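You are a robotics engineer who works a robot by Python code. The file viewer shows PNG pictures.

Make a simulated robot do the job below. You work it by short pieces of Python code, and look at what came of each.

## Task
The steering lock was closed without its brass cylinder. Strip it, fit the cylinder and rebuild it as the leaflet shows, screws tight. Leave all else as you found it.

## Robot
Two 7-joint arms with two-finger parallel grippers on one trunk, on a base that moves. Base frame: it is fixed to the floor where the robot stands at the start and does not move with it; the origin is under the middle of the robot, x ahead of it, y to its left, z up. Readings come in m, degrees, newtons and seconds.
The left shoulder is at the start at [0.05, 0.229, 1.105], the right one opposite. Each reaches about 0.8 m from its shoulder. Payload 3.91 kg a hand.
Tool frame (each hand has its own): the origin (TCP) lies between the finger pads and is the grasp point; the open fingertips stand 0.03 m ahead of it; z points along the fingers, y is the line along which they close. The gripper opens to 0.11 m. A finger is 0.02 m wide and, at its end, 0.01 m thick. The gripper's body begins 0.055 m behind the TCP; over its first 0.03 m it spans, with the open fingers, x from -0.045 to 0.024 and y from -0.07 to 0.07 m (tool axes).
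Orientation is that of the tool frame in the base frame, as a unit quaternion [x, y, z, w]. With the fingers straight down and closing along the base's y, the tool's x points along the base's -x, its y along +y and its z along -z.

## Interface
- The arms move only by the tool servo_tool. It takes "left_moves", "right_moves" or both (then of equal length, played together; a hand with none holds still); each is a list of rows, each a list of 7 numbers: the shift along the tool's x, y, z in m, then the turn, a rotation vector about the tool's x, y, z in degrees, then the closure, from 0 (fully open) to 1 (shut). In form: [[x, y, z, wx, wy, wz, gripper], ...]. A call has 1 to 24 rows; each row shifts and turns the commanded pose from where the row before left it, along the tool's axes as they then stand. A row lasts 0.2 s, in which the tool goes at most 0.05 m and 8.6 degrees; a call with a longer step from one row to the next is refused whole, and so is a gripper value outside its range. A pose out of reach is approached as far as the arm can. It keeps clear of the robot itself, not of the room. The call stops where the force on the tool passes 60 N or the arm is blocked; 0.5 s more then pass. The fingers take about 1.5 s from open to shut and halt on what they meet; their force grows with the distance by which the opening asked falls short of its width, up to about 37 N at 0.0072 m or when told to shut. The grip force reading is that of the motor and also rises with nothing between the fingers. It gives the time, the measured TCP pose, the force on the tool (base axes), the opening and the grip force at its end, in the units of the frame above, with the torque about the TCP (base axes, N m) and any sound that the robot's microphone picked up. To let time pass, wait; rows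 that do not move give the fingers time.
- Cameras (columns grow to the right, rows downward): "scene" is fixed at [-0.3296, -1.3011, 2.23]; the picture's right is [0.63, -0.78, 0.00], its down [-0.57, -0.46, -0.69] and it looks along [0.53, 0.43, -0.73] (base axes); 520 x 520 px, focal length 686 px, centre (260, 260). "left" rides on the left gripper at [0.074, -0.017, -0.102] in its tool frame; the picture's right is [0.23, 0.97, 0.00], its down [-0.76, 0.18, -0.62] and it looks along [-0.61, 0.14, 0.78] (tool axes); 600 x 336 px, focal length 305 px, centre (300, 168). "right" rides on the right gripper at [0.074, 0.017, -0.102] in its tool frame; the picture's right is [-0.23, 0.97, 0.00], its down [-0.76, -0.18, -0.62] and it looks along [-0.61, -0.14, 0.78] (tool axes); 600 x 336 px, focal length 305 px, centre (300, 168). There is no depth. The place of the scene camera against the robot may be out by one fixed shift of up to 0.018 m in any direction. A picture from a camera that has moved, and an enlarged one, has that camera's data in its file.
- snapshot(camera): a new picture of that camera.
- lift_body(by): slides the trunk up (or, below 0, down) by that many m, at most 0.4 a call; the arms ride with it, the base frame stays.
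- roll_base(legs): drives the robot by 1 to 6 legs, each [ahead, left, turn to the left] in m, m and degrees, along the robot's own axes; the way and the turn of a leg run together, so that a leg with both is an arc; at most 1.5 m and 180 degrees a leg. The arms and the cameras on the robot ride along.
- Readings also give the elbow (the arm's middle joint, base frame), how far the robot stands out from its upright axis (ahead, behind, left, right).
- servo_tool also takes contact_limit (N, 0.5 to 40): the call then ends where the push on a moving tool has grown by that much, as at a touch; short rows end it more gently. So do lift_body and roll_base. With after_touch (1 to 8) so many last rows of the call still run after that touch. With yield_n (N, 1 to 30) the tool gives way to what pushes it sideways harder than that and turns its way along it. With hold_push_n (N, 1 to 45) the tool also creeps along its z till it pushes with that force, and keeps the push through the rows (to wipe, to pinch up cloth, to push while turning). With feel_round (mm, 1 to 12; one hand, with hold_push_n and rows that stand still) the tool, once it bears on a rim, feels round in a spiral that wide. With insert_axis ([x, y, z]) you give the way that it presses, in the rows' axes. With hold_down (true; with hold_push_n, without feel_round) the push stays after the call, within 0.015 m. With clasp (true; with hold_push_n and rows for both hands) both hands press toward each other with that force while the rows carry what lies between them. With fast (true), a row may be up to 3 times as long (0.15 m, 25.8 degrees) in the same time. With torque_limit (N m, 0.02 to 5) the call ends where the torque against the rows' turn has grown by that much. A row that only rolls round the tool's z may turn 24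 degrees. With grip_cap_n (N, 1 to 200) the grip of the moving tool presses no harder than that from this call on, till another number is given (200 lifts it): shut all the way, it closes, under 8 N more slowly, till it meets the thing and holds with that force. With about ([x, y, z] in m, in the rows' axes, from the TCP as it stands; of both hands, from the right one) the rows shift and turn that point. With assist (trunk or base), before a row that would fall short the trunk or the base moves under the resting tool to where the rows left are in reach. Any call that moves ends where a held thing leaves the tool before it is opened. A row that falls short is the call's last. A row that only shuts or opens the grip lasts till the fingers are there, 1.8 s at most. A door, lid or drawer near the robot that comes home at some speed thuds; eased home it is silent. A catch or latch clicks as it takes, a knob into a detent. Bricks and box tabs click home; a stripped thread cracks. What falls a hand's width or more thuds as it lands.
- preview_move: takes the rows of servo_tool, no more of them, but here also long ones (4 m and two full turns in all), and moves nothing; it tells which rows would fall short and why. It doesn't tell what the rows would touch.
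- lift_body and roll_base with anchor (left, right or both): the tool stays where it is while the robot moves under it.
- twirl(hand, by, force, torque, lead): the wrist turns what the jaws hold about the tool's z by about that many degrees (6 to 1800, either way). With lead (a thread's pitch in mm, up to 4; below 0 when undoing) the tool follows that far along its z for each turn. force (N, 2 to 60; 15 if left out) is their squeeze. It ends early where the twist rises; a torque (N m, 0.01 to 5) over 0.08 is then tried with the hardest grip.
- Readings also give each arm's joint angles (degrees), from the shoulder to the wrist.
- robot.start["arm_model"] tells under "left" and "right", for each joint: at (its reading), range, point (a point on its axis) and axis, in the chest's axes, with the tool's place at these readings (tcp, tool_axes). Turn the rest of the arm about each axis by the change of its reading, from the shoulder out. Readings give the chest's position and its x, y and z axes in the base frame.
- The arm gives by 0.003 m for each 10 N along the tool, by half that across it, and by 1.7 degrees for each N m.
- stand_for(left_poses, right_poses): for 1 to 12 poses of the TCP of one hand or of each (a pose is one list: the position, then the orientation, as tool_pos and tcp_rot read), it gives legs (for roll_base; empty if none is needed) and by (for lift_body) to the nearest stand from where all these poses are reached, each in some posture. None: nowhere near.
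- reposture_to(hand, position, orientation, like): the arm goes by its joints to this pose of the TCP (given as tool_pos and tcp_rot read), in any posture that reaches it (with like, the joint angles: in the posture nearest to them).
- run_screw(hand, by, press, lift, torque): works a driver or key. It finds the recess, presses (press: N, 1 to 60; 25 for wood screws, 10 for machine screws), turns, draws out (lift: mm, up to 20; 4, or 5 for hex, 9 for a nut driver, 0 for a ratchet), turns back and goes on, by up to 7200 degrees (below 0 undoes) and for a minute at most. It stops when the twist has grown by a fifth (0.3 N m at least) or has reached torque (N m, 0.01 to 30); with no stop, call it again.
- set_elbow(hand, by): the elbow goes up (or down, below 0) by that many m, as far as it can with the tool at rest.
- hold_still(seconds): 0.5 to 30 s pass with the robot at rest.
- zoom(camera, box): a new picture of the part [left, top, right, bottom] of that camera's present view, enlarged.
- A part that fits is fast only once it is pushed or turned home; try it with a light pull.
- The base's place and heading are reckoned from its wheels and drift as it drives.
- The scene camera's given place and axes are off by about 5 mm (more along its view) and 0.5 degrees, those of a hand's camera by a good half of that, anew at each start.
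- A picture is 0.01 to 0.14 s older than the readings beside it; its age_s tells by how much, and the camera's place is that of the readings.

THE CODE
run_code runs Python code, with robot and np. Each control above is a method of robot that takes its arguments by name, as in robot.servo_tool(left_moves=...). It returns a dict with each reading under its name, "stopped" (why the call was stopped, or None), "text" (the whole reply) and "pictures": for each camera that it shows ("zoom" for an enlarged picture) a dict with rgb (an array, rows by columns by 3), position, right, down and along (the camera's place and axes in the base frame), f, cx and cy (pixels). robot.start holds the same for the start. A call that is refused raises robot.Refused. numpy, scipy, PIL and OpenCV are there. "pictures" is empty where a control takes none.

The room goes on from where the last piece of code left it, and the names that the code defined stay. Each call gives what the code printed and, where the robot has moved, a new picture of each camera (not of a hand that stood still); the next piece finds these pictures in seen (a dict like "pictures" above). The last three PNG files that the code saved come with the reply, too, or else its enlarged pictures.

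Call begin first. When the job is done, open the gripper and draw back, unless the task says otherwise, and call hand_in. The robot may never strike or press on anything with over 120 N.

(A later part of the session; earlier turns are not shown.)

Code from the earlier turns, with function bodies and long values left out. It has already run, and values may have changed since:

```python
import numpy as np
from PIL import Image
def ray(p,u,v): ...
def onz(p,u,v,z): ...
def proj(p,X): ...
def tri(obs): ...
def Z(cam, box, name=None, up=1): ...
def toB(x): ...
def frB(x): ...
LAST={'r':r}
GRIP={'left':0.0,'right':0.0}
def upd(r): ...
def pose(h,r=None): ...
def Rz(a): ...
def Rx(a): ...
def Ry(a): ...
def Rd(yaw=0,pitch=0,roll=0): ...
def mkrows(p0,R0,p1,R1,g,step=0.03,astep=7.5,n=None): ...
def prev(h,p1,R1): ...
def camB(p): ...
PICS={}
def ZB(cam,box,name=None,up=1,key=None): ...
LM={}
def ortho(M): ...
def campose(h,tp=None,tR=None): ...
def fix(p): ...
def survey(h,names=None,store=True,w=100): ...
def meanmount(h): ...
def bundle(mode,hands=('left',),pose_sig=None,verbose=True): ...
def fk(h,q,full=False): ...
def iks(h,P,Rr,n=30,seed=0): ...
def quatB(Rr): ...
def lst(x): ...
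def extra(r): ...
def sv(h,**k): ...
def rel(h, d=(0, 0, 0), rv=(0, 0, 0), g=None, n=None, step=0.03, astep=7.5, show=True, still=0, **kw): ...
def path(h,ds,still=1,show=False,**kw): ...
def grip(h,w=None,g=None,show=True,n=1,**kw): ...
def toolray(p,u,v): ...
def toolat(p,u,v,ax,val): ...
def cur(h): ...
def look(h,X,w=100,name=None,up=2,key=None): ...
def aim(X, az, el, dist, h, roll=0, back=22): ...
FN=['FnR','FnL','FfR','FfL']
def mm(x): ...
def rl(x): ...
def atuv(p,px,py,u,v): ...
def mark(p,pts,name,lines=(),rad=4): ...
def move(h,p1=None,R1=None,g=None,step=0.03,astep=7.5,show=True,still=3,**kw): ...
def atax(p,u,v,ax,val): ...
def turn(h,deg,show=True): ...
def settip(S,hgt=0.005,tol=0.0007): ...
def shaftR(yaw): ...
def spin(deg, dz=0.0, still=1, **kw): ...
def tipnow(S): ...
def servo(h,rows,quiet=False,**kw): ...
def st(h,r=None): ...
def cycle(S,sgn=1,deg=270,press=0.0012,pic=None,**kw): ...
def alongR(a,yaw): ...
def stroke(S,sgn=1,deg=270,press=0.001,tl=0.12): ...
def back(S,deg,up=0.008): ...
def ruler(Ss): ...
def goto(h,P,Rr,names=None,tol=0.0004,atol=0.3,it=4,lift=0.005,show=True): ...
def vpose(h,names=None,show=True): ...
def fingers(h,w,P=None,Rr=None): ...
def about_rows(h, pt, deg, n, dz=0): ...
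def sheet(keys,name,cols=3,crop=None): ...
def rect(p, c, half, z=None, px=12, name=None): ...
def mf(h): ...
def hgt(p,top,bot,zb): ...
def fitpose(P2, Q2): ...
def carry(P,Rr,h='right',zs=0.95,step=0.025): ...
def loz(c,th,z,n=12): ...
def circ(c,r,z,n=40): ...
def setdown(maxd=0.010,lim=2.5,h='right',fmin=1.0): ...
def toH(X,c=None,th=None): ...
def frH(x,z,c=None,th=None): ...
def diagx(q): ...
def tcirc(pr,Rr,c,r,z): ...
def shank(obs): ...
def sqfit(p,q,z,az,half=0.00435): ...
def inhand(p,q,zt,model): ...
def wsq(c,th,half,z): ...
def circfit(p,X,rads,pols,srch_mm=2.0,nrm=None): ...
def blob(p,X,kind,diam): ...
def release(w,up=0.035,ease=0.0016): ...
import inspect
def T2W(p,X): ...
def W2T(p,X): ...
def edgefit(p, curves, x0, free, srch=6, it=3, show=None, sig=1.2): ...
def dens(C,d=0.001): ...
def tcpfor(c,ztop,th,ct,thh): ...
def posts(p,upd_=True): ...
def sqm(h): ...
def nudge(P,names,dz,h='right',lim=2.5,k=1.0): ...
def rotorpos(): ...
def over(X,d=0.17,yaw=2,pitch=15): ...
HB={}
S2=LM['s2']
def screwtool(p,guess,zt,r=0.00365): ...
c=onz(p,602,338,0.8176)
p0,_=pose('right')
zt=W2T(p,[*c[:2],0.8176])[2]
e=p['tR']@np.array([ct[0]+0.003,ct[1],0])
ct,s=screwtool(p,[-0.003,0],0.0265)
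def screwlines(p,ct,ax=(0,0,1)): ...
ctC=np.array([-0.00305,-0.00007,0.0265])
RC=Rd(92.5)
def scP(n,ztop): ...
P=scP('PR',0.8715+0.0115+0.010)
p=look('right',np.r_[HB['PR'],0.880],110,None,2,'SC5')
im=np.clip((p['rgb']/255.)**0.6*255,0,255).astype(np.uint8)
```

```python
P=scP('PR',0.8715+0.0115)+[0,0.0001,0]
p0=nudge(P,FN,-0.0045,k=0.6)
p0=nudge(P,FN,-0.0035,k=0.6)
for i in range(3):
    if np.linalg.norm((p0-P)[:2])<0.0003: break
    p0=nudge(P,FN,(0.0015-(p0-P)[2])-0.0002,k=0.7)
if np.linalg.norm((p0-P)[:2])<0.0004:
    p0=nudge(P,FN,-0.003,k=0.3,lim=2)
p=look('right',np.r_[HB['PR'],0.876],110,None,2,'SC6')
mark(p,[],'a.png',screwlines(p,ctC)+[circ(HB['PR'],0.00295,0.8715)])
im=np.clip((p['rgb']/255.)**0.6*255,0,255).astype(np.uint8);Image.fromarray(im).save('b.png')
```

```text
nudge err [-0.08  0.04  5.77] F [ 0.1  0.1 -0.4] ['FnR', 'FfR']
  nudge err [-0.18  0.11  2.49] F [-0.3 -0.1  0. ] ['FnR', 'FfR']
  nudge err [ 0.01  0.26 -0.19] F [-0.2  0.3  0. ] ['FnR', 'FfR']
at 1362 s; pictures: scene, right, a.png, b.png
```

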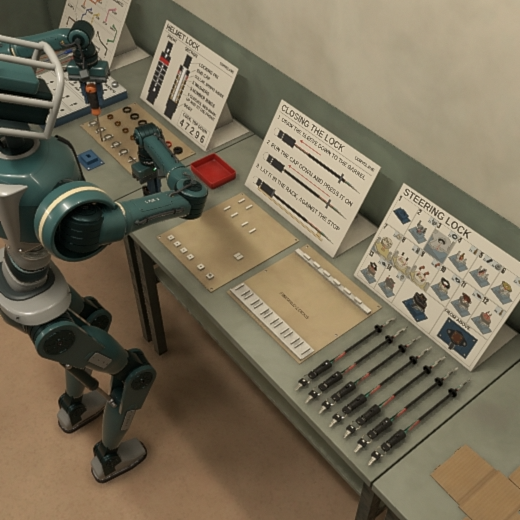

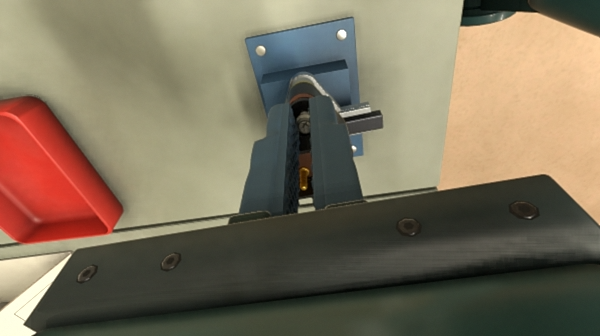

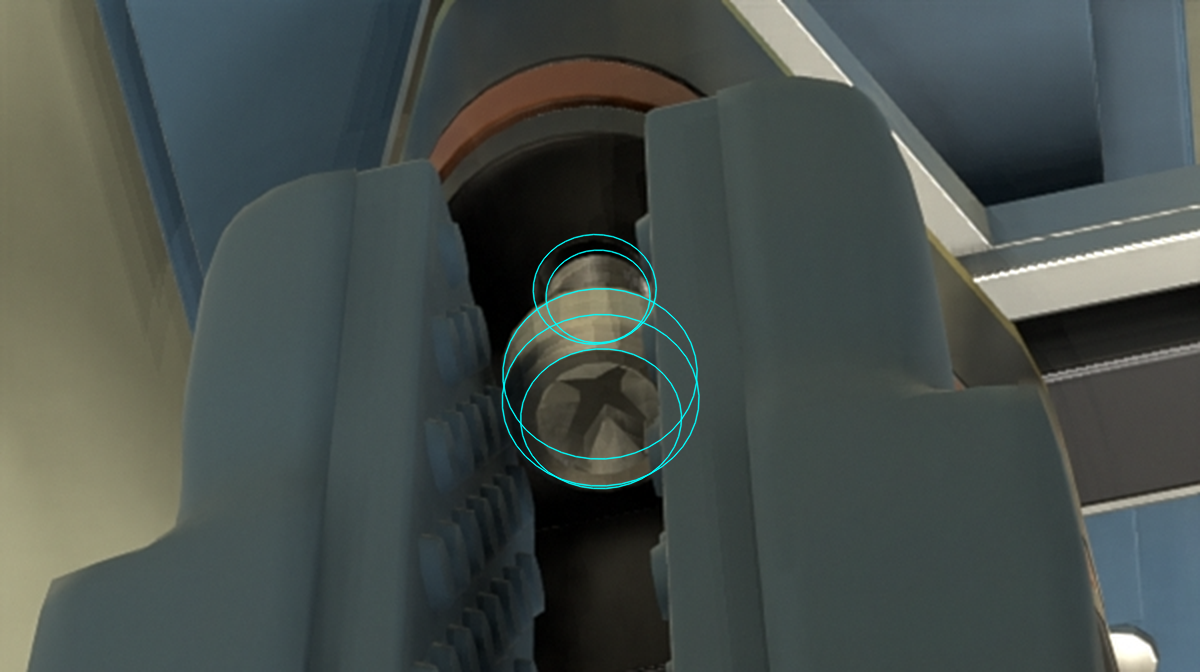

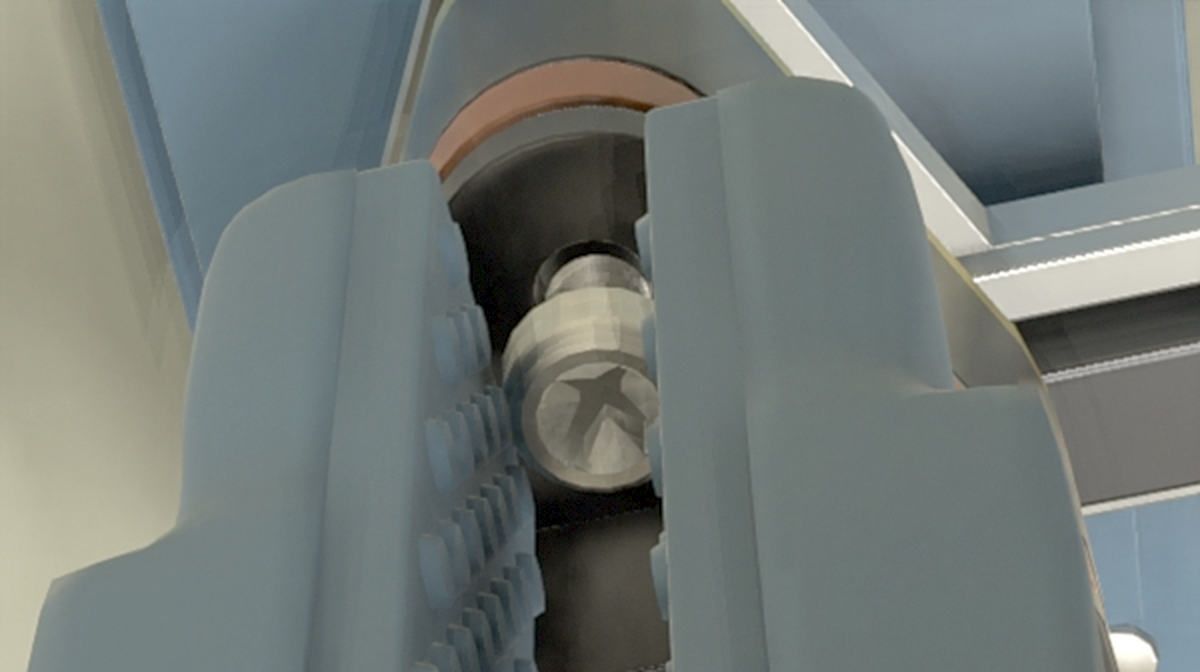

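```python
p0=nudge(P,FN,-0.002,k=0.8,lim=2)
setdown(0.005,lim=2)
p0,R0=vpose('right',FN);print(mm(p0-P),'head top',mm((p0+R0@ctC)[2]))
p=look('right',np.r_[HB['PR'],0.876],110,None,2,'SC7')
mark(p,[],'a.png',screwlines(p,ctC)+[circ(HB['PR'],0.00295,0.8715)])
im=np.clip((p['rgb']/255.)**0.6*255,0,255).astype(np.uint8);Image.fromarray(im).save('b.png')
```

```text
nudge err [ 0.13  0.18 -2.82] F [-0.4 -0.1 -0.1] ['FnR', 'FfR']
touch right p=[688.9  82.3 905.6] ypr=[92.5 -0.2  0.1] F=[ 0.  -1.   3.3] M=[-0.03  0.    0.01] open=8.1 gf=24.4 [-0.3 -0.5  2.6]
  vis right p=[689.33  82.74 905.57] ypr=[92.53 -0.23  0.03] n=['FnR', 'FfR'] res=0.02 corr=[ 0.1  0.2 -0.5]
[ 0.12  0.   -3.93] head top 879.09
at 1370 s; pictures: scene, right, a.png, b.png
```

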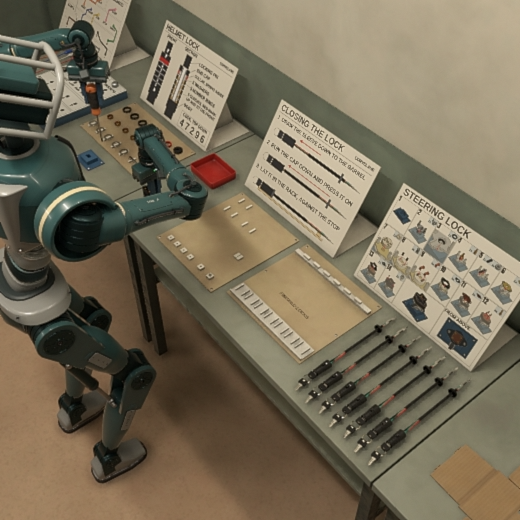

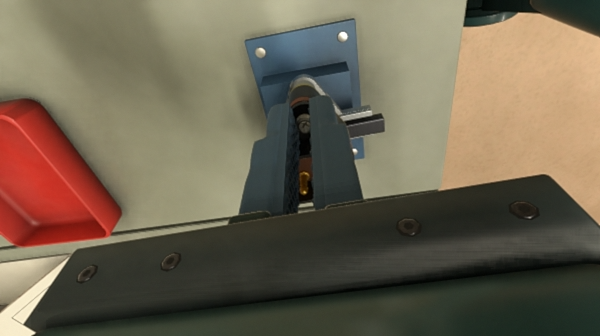

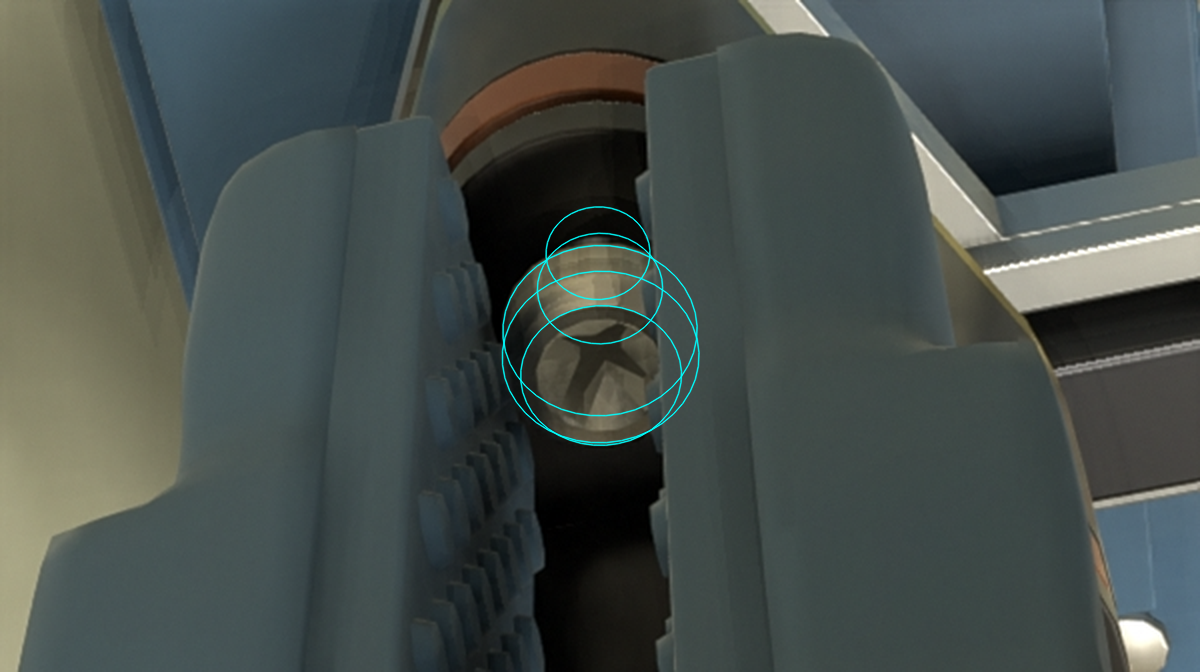

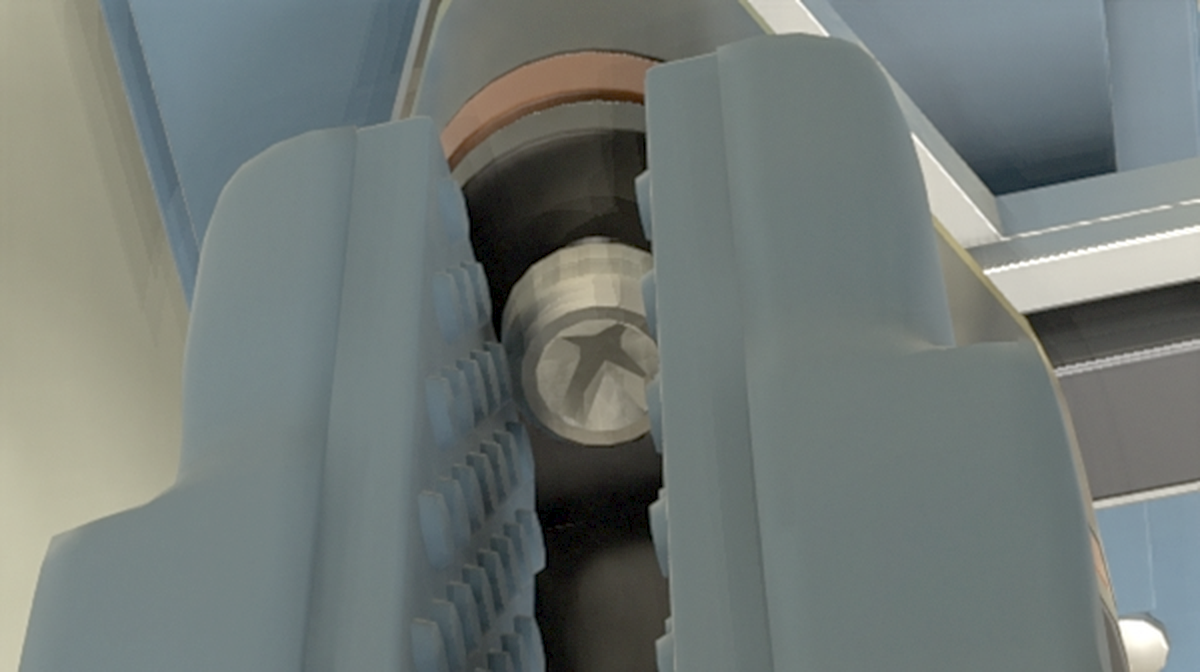

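```python
def handturn(deg,ct):
    n=int(np.ceil(abs(deg)/4))
    r=servo('right',[[0,0,0,0,0,deg/n,GRIP['right']]]*n+[[0,0,0,0,0,0,GRIP['right']]]*3,about=lst(ct),torque_limit=0.12)
    print(st('right'),mf('right'))
handturn(15,ctC)
rel('right',(0,0,0.0006),still=3,show=False);print(mf('right'))
grip('right',0.0135,n=3)
rel('right',(0,0,0.02),step=0.003,still=2,show=False)
vpose('right',FN)
p=look('right',np.r_[HB['PR'],0.876],110,None,2,'SC8')
def upright(c,ztop): return [circ(c,r,ztop-dz) for r,dz in ((0.00365,0),(0.0045,0.004))]
mark(p,[],'a.png',upright(HB['PR'],0.8792))
S1=LM['s1']
grip('right',0.0125,n=1,show=False)
carry([S1[0]+0.003,S1[1],0.853],Rd(0),zs=0.94)
p=look('right',S1+[0,0,0.004],100,None,2,'SD1')
zt=W2T(p,[*S1[:2],0.8176])[2]
ct,s=screwtool(p,W2T(p,S1),zt);print(mm(ct),s)
mark(p,[],'b.png',[circ(T2W(p,ct),0.00365,T2W(p,ct)[2])])
```

```text
right p=[688.1  82.9 905.8] ypr=[77.6  0.1  0.3] F=[-0.4  0.3  2.9] M=[ 0.01 -0.03 -0.02] open=8.1 gf=23.1 [-0.2 -0.5  2.9]
[0.1 0.1 0.4]
right p=[688.1  82.9 905.8] ypr=[77.6  0.1  0.3] F=[ 0.4  0.2 -0.1] M=[ 0.02 -0.02 -0.05] open=14.2 gf=0.1
  vis right p=[689.14  83.27 926.21] ypr=[77.53  0.11  0.35] n=['FnR', 'FnL', 'FfR'] res=0.02 corr=[-0.5  0.2 -0.4]
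right p=[ 662.7 -235.3  852.9] ypr=[ 0.   0.2 -0.4] F=[1.1 0.3 0.3] M=[-0.02 -0.   -0.01] open=12.5 gf=0.1
[ 3.28  0.32 35.31] 0.4027140885591507
at 1382 s; pictures: scene, right, a.png, b.png
```

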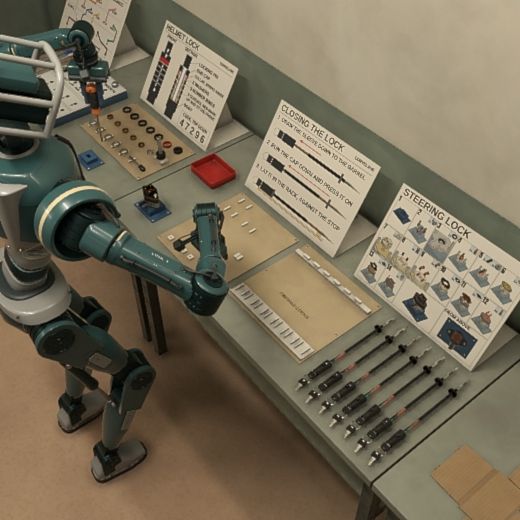

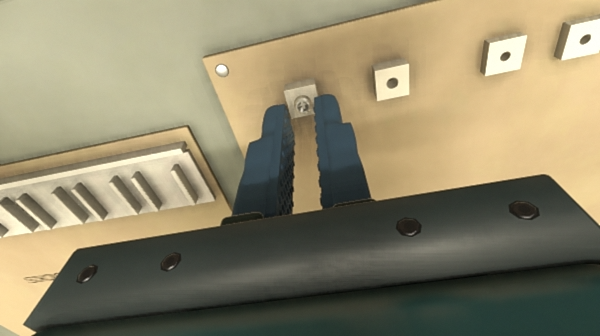

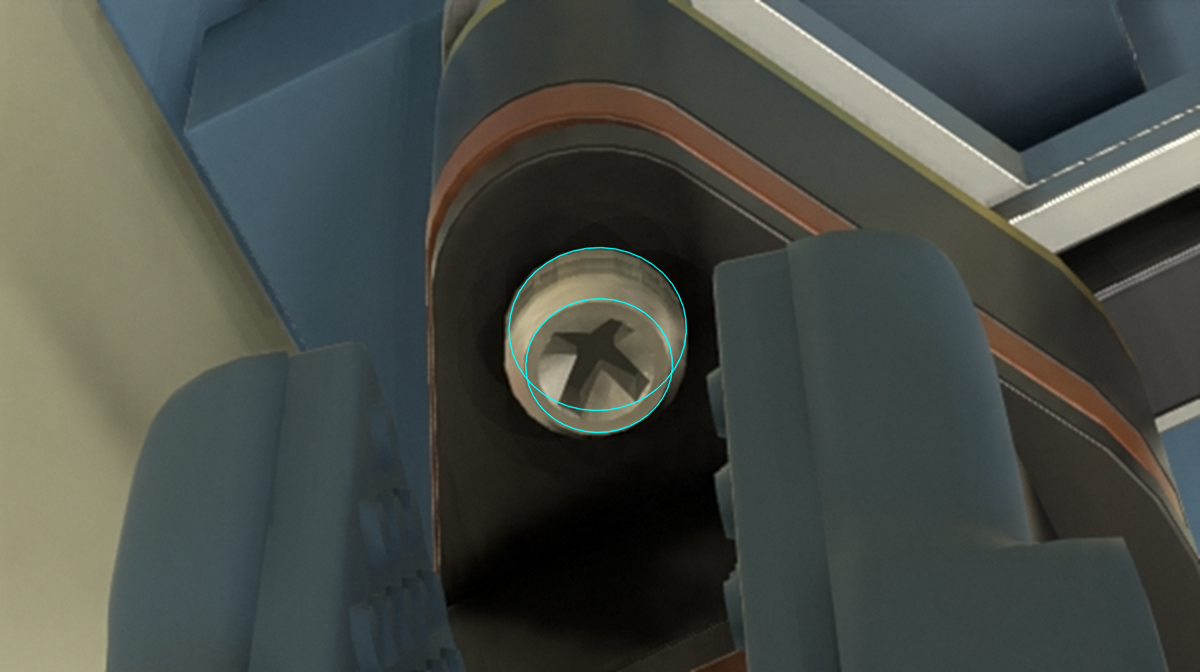

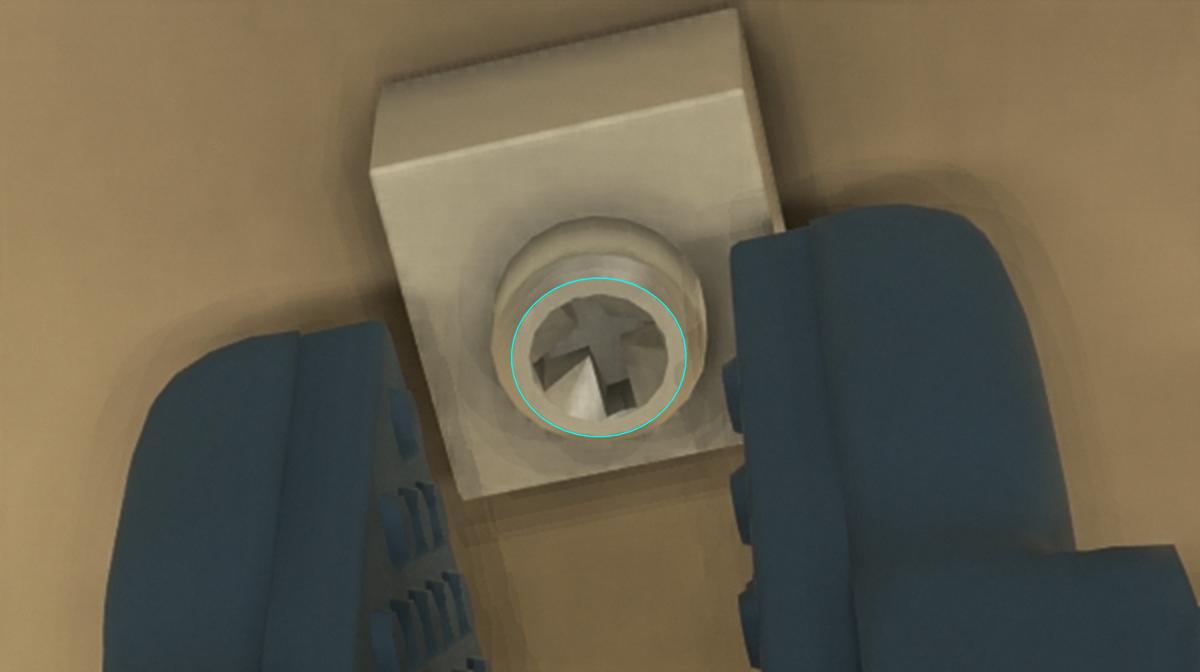

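```python
e=p['tR']@np.array([ct[0]-0.0033,ct[1],0])
rel('right',(e[0],e[1],-0.004),n=2,still=2,show=False)
setdown(0.008,lim=2)
p=look('right',S1+[0,0,0.004],100,None,2,'SD2')
ct,s=screwtool(p,[0.0033,0],0.0265);print(mm(ct),s)
rel('right',(0,0,0.0009),still=3);print(mf('right'))
grip('right',g=1,n=3,grip_cap_n=10)
rel('right',(0,0,0.016),step=0.002,still=3)
p=look('right',T2W(dict(tp=pose('right')[0],tR=pose('right')[1]),[0.003,0,0.029]),70,None,2,'SD3')
mark(p,[],'a.png',screwlines(p,np.array([ct[0],-0.00007,0.0265])));Image.fromarray(p['rgb']).save('b.png')
```

```text
touch right p=[ 662.4 -235.8  845.1] ypr=[ 0.   0.2 -0.4] F=[-1.5 -1.7  1.8] M=[ 0.02 -0.02  0.03] open=12.4 gf=0.0 [-0.2 -0.4  2.5]
[ 2.8   1.25 26.5 ] 0.43340958654880524
right p=[ 662.4 -235.8  845.2] ypr=[ 0.   0.2 -0.4] F=[-0.2  0.7 -0.2] M=[-0.03  0.03 -0.01] open=12.5 gf=0.0
[ 0.1 -0.4  0.2]
right p=[ 662.4 -235.7  844.3] ypr=[-0.1  0.1 -0.4] F=[-2.   1.3 -0.1] M=[ 0.05  0.03 -0.04] open=8.0 gf=21.9
right p=[ 662.3 -235.8  858.7] ypr=[ 0.  -0.3 -0.5] F=[ 0.1  0.2 -0.1] M=[-0.   -0.03 -0.03] open=8.0 gf=21.8
at 1391 s; pictures: scene, right, a.png, b.png
```

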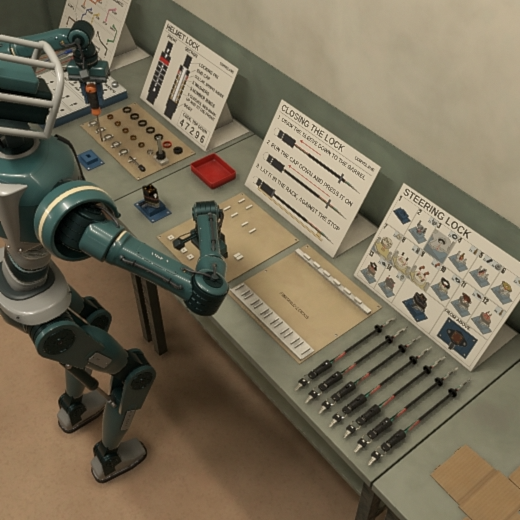

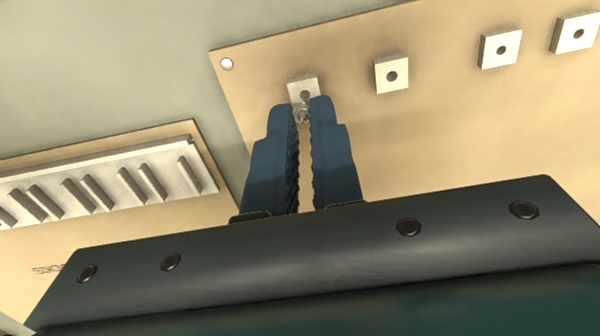

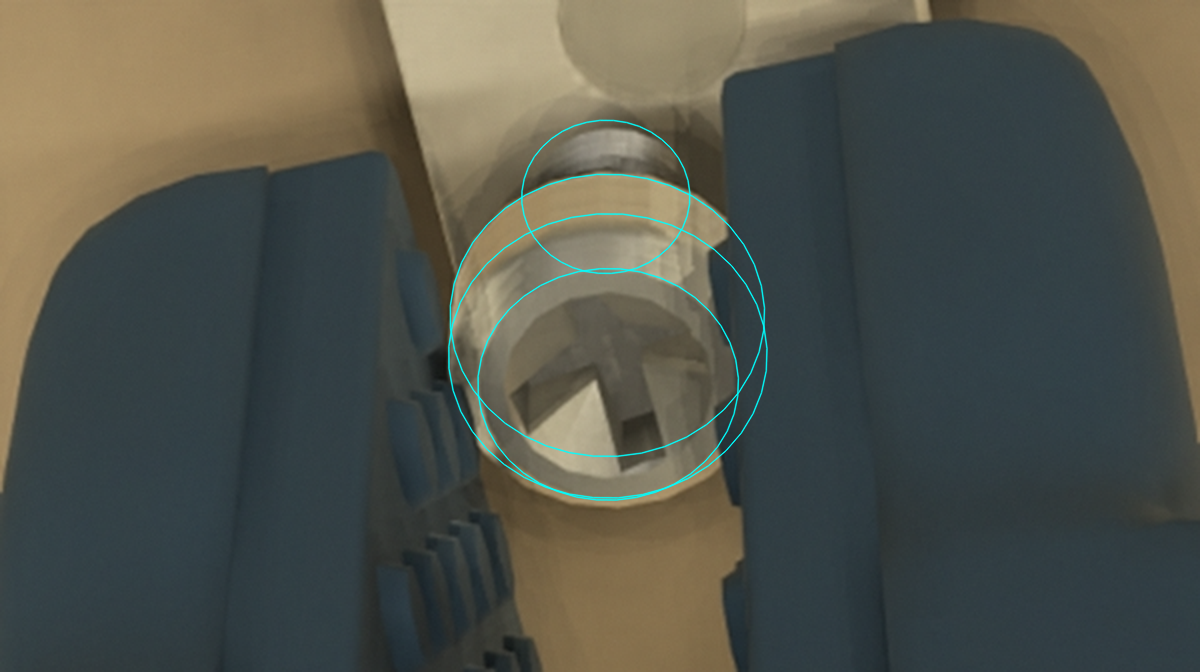

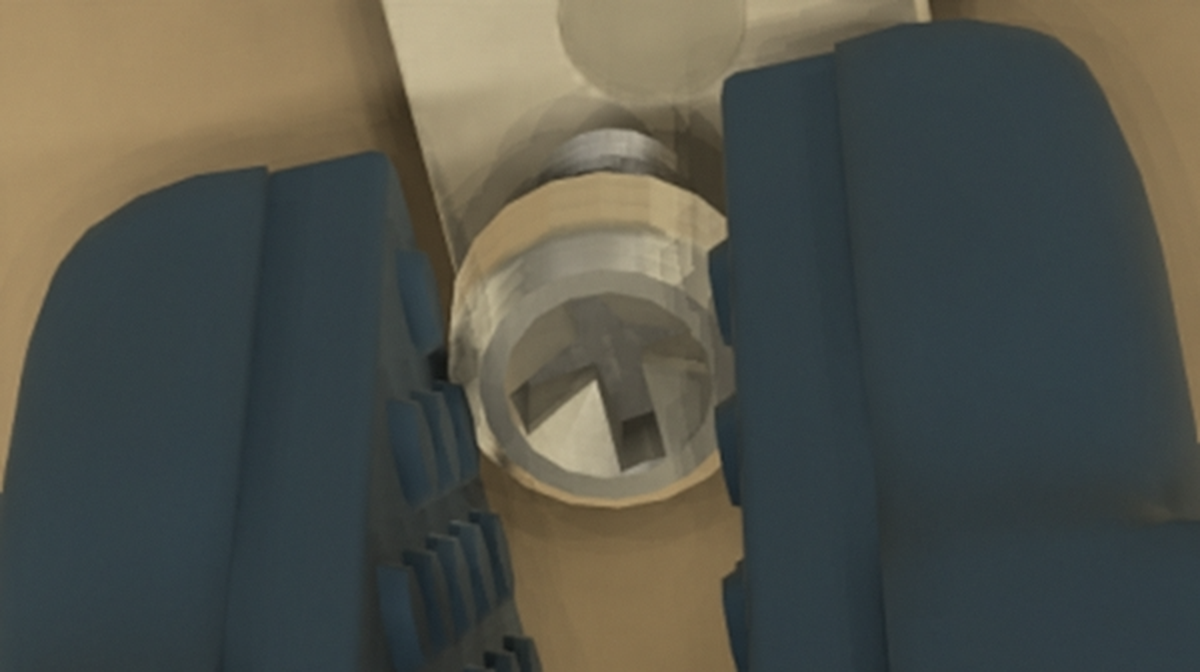

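```python
ctC=np.array([0.00275,-0.00003,0.0265])
P=scP('PL',0.8715+0.0115+0.012);print(mm(P))
carry(P,RC,zs=0.945)
vpose('right',FN)
p=look('right',np.r_[HB['PL'],0.880],110,None,2,'SD5')
mark(p,[],'a.png',screwlines(p,ctC)+[circ(HB['PL'],0.00295,0.8715)])
im=np.clip((p['rgb']/255.)**0.6*255,0,255).astype(np.uint8);Image.fromarray(im).save('b.png')
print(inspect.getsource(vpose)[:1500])
```

```text
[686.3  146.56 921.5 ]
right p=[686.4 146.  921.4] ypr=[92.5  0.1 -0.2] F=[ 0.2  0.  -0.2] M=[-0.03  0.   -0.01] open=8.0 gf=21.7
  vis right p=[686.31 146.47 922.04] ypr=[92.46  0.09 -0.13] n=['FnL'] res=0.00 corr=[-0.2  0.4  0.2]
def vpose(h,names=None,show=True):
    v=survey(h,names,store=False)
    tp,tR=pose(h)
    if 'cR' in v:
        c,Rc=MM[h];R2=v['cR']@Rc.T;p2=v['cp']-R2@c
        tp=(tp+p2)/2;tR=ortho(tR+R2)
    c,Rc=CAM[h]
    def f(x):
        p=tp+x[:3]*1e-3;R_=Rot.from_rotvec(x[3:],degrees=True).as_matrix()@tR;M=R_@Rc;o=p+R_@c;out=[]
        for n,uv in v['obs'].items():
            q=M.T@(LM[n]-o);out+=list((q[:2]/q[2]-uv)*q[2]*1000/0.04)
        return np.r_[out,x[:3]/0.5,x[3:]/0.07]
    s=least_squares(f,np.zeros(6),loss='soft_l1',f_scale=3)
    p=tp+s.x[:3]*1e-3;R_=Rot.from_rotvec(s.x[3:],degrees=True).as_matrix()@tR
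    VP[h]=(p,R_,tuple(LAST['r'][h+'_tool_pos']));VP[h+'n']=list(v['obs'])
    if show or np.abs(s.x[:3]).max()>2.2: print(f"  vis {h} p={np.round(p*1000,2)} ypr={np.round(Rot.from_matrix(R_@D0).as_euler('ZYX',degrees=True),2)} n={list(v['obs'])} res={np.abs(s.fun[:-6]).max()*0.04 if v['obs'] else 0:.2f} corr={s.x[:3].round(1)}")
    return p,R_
at 1398 s; pictures: scene, right, a.png, b.png
```

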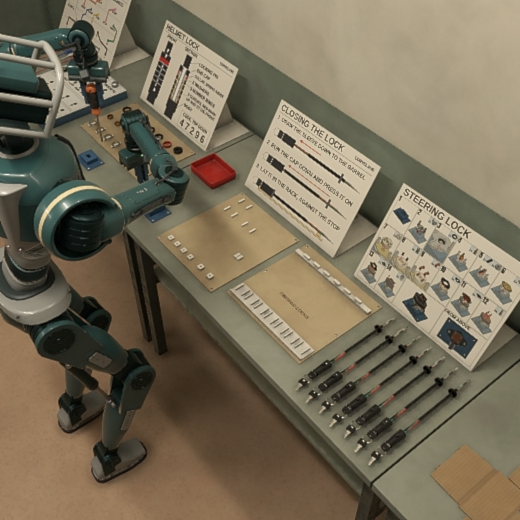

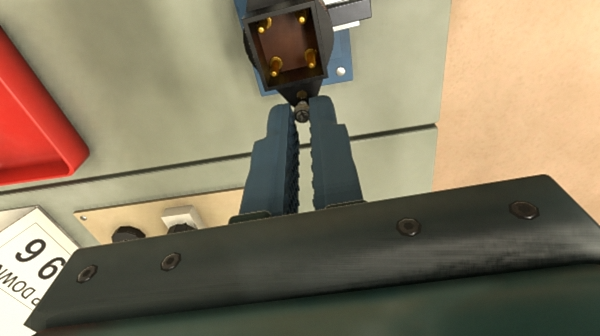

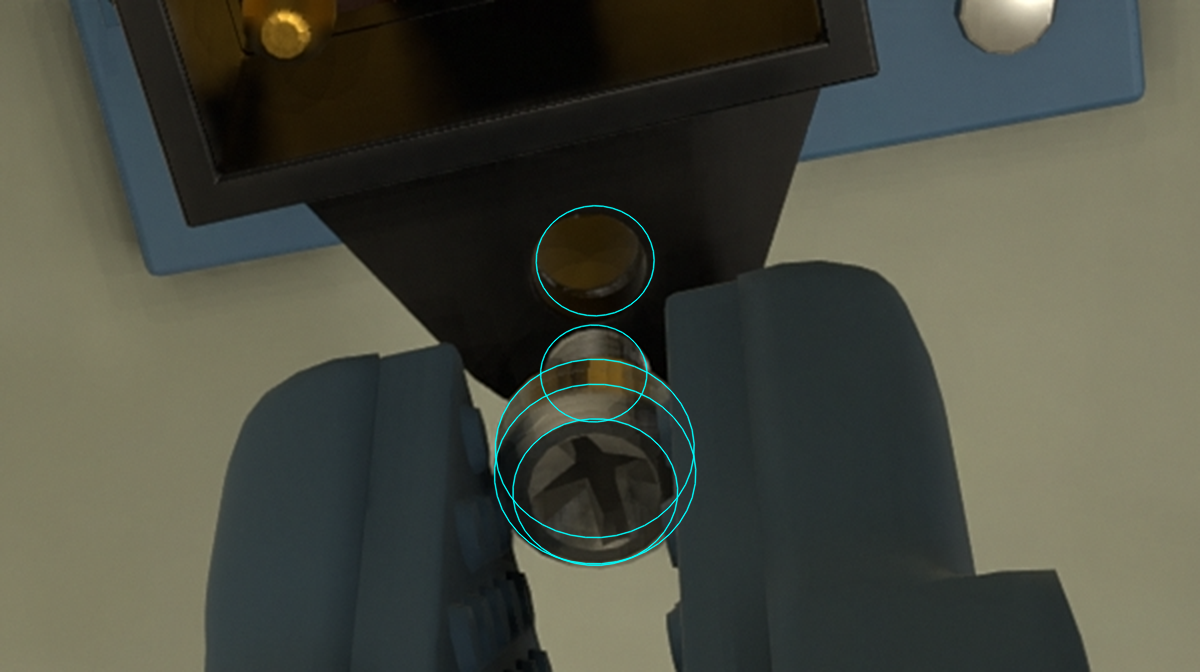

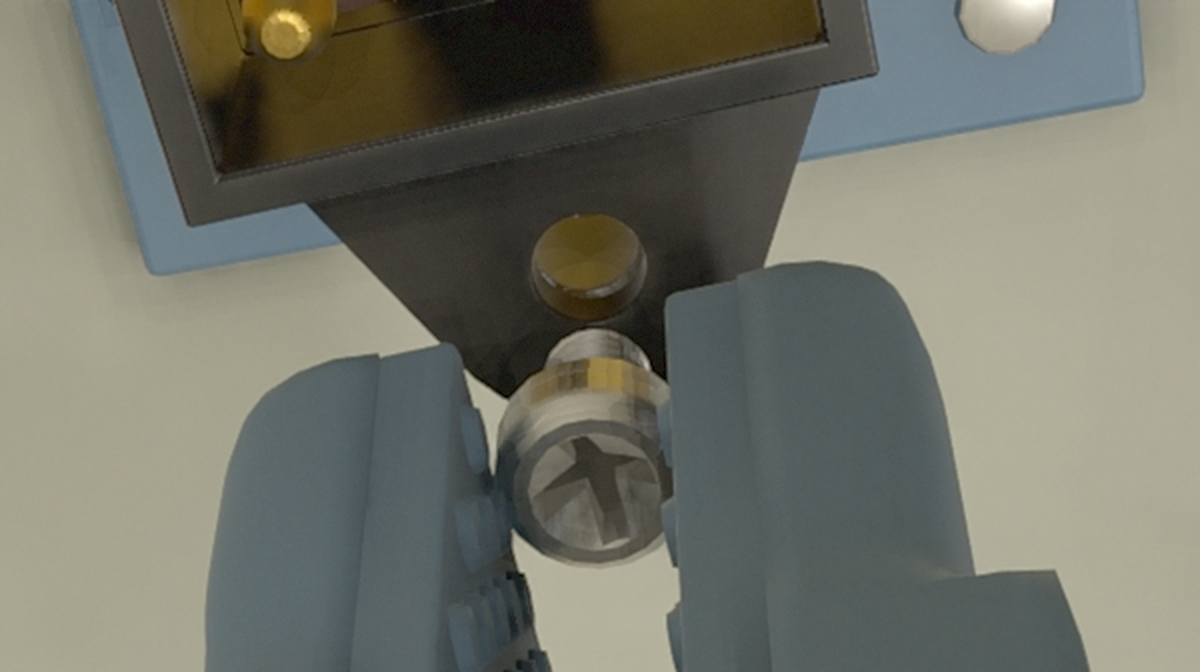

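```python
P=scP('PL',0.8715+0.0115)+[0.0004,0.0002,0]
p0=nudge(P,FN,-0.005,k=0.6)
p0=nudge(P,FN,-0.0045,k=0.6)
for i in range(3):
    if np.linalg.norm((p0-P)[:2])<0.0003: break
    p0=nudge(P,FN,min(-0.0003,(0.0015-(p0-P)[2])),k=0.7)
p=look('right',np.r_[HB['PL'],0.876],80,None,2,'SD6')
mark(p,[],'a.png',screwlines(p,ctC)+[circ(HB['PL'],0.00295,0.8715)])
im=np.clip((p['rgb']/255.)**0.6*255,0,255).astype(np.uint8);Image.fromarray(im).save('b.png')
```

```text
nudge err [-0.16  0.    7.3 ] F [-0.   0.   0.1] ['FnL']
  nudge err [-0.13  0.12  2.66] F [-0.2 -0.1  0.2] ['FnL']
at 1400 s; pictures: scene, right, a.png, b.png
```

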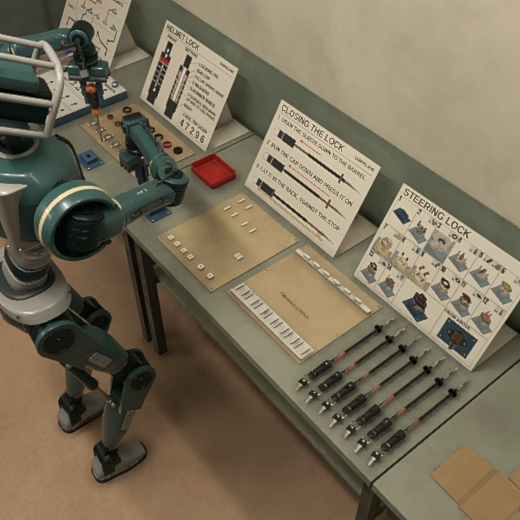

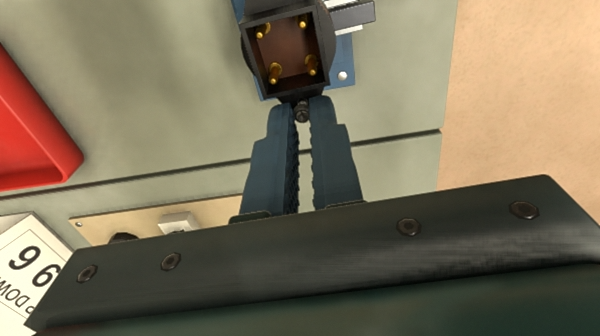

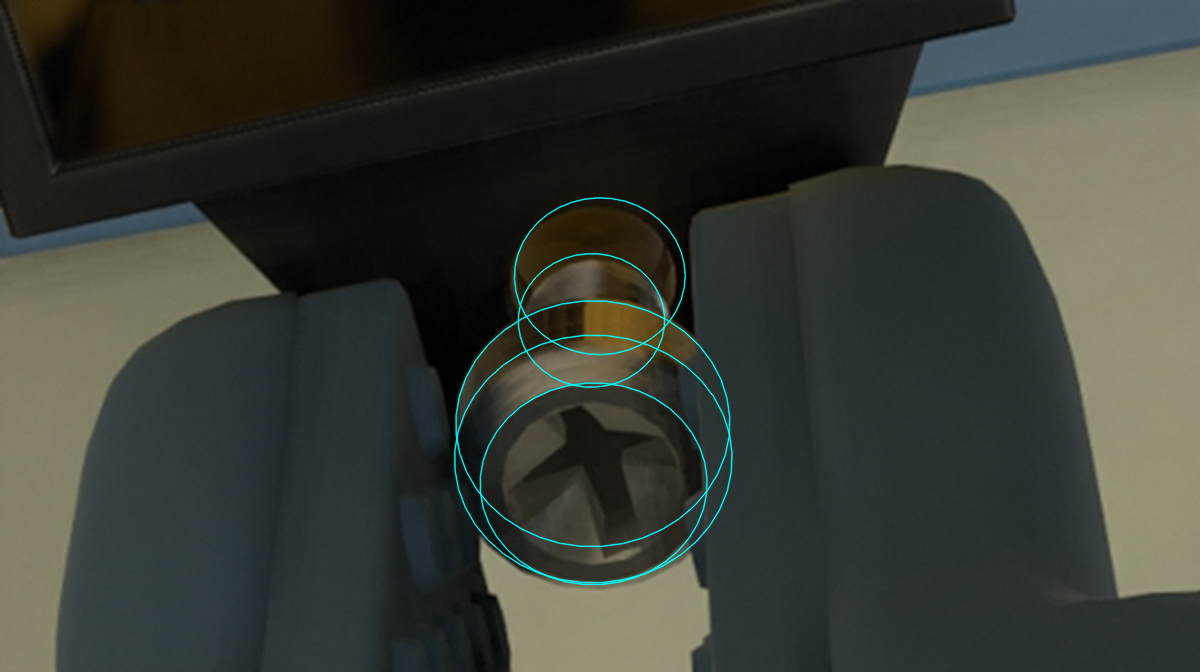

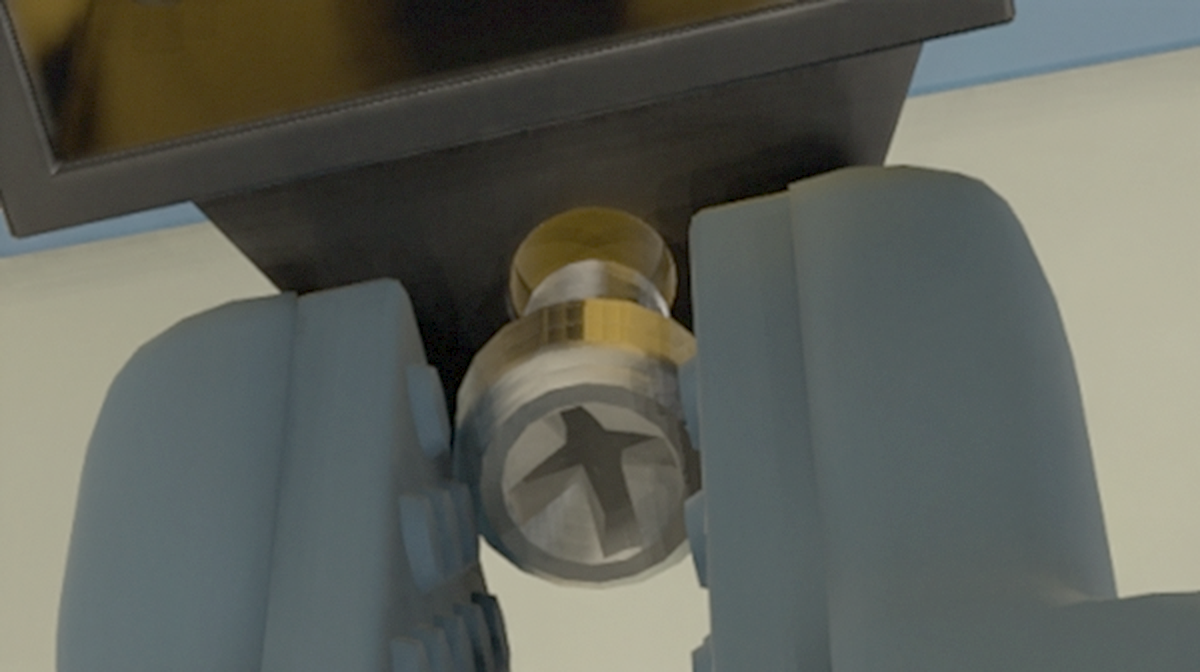

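```python
P=P+[0.0001,-0.0001,0]
p0=nudge(P,FN,-0.003,k=0.6,lim=2)
if not LAST['r']['stopped']: p0=nudge(P,FN,-0.002,k=0.6,lim=2)
setdown(0.005,lim=2)
p0,R0=vpose('right',FN);print(mm(p0-P),'head top',mm((p0+R0@ctC)[2]))
p=look('right',np.r_[HB['PL'],0.876],80,None,2,'SD7')
mark(p,[],'a.png',screwlines(p,ctC)+[circ(HB['PL'],0.00295,0.8715)])
im=np.clip((p['rgb']/255.)**0.6*255,0,255).astype(np.uint8);Image.fromarray(im).save('b.png')
```

```text
nudge err [-0.07  0.09 -0.34] F [ 0.1 -0.3 -0.2] ['FnL']
  nudge err [ 0.11 -0.16 -3.19] F [-0.1  0.5 -0.2] ['FnL']
touch right p=[686.  145.6 906.4] ypr=[92.5  0.1 -0.2] F=[2.1 2.3 2.4] M=[ 0.03 -0.05  0.04] open=8.0 gf=21.9 [0.9 1.8 2.4]
  vis right p=[686.29 146.47 906.56] ypr=[92.45 -0.05 -0.27] n=['FnL'] res=0.00 corr=[ 0.2 -0.2 -0.1]
[-0.51 -0.19 -2.94] head top 880.06
at 1405 s; pictures: scene, right, a.png, b.png
```

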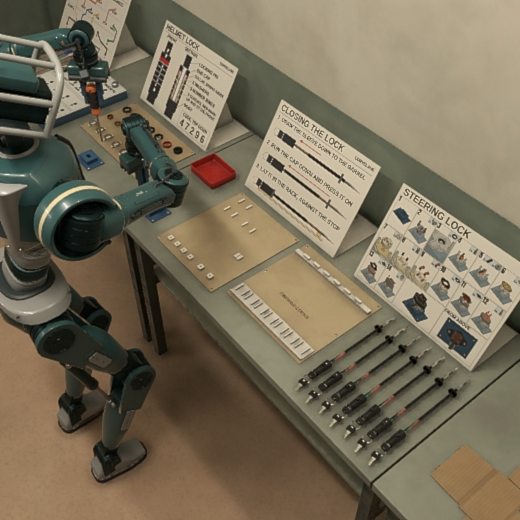

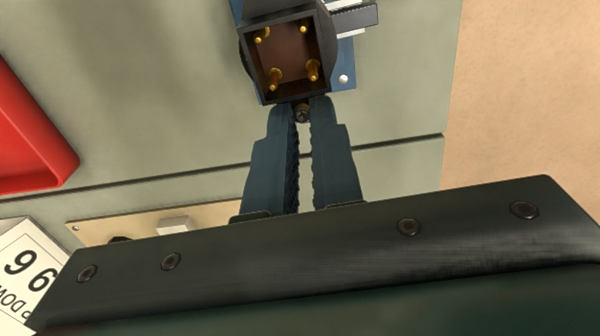

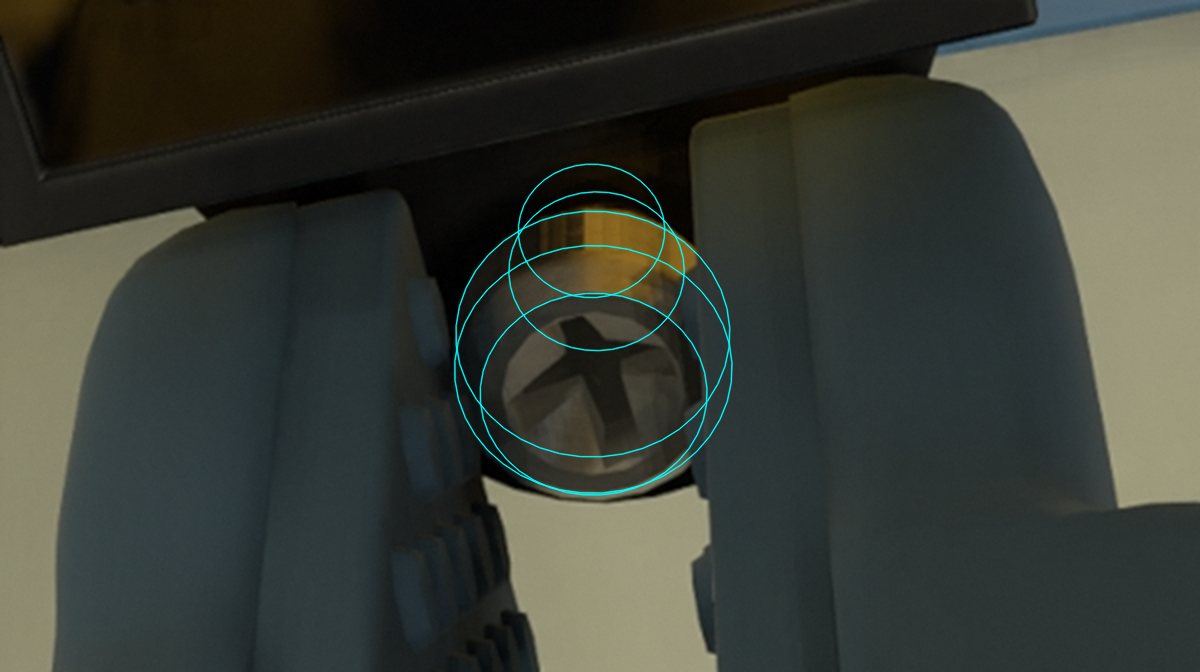

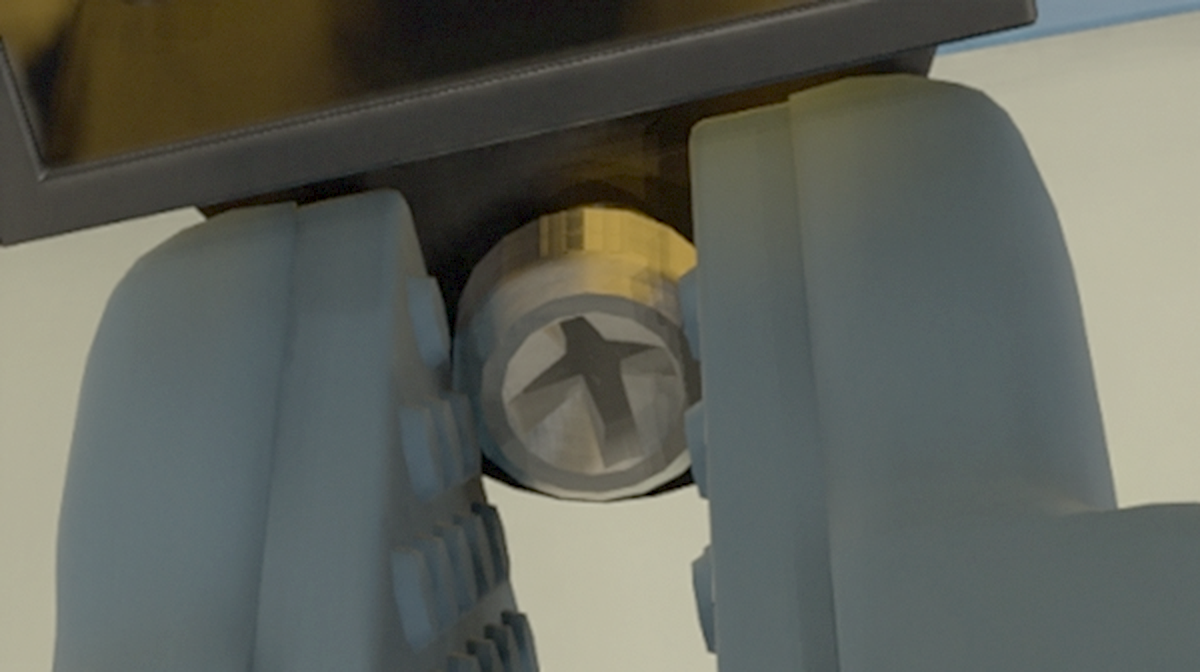

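```python
rel('right',(0,0,0.0012),n=1,still=2,show=False)
p0=nudge(P+[0,0.0001,0],FN,0.0,k=0.9)
p0=nudge(P+[0,0.0001,0],FN,-0.0012,k=0.7)
setdown(0.004,lim=2)
p0,R0=vpose('right',FN);print(mm(p0-P),'head top',mm((p0+R0@ctC)[2]))
p=look('right',np.r_[HB['PL'],0.876],80,None,2,'SD7')
im=np.clip((p['rgb']/255.)**0.6*255,0,255).astype(np.uint8);Image.fromarray(im).save('b.png')
```

```text
nudge err [ 0.28 -0.07 -4.  ] F [-0.8  0.7  0.5] ['FnL']
  nudge err [-0.04  0.26 -4.16] F [-1.1  0.9  2.3] ['FnL']
touch right p=[687.  146.2 905.4] ypr=[92.5  0.1 -0.2] F=[0.3 0.2 2.8] M=[-0.03 -0.03 -0.04] open=8.0 gf=21.6 [-0.3 -0.1  2.4]
  vis right p=[686.69 146.61 906.36] ypr=[92.41  0.04 -0.13] n=['FnL'] res=0.00 corr=[-0.1  0.3  0.1]
[-0.11 -0.05 -3.14] head top 879.87
at 1411 s; pictures: scene, b.png
```

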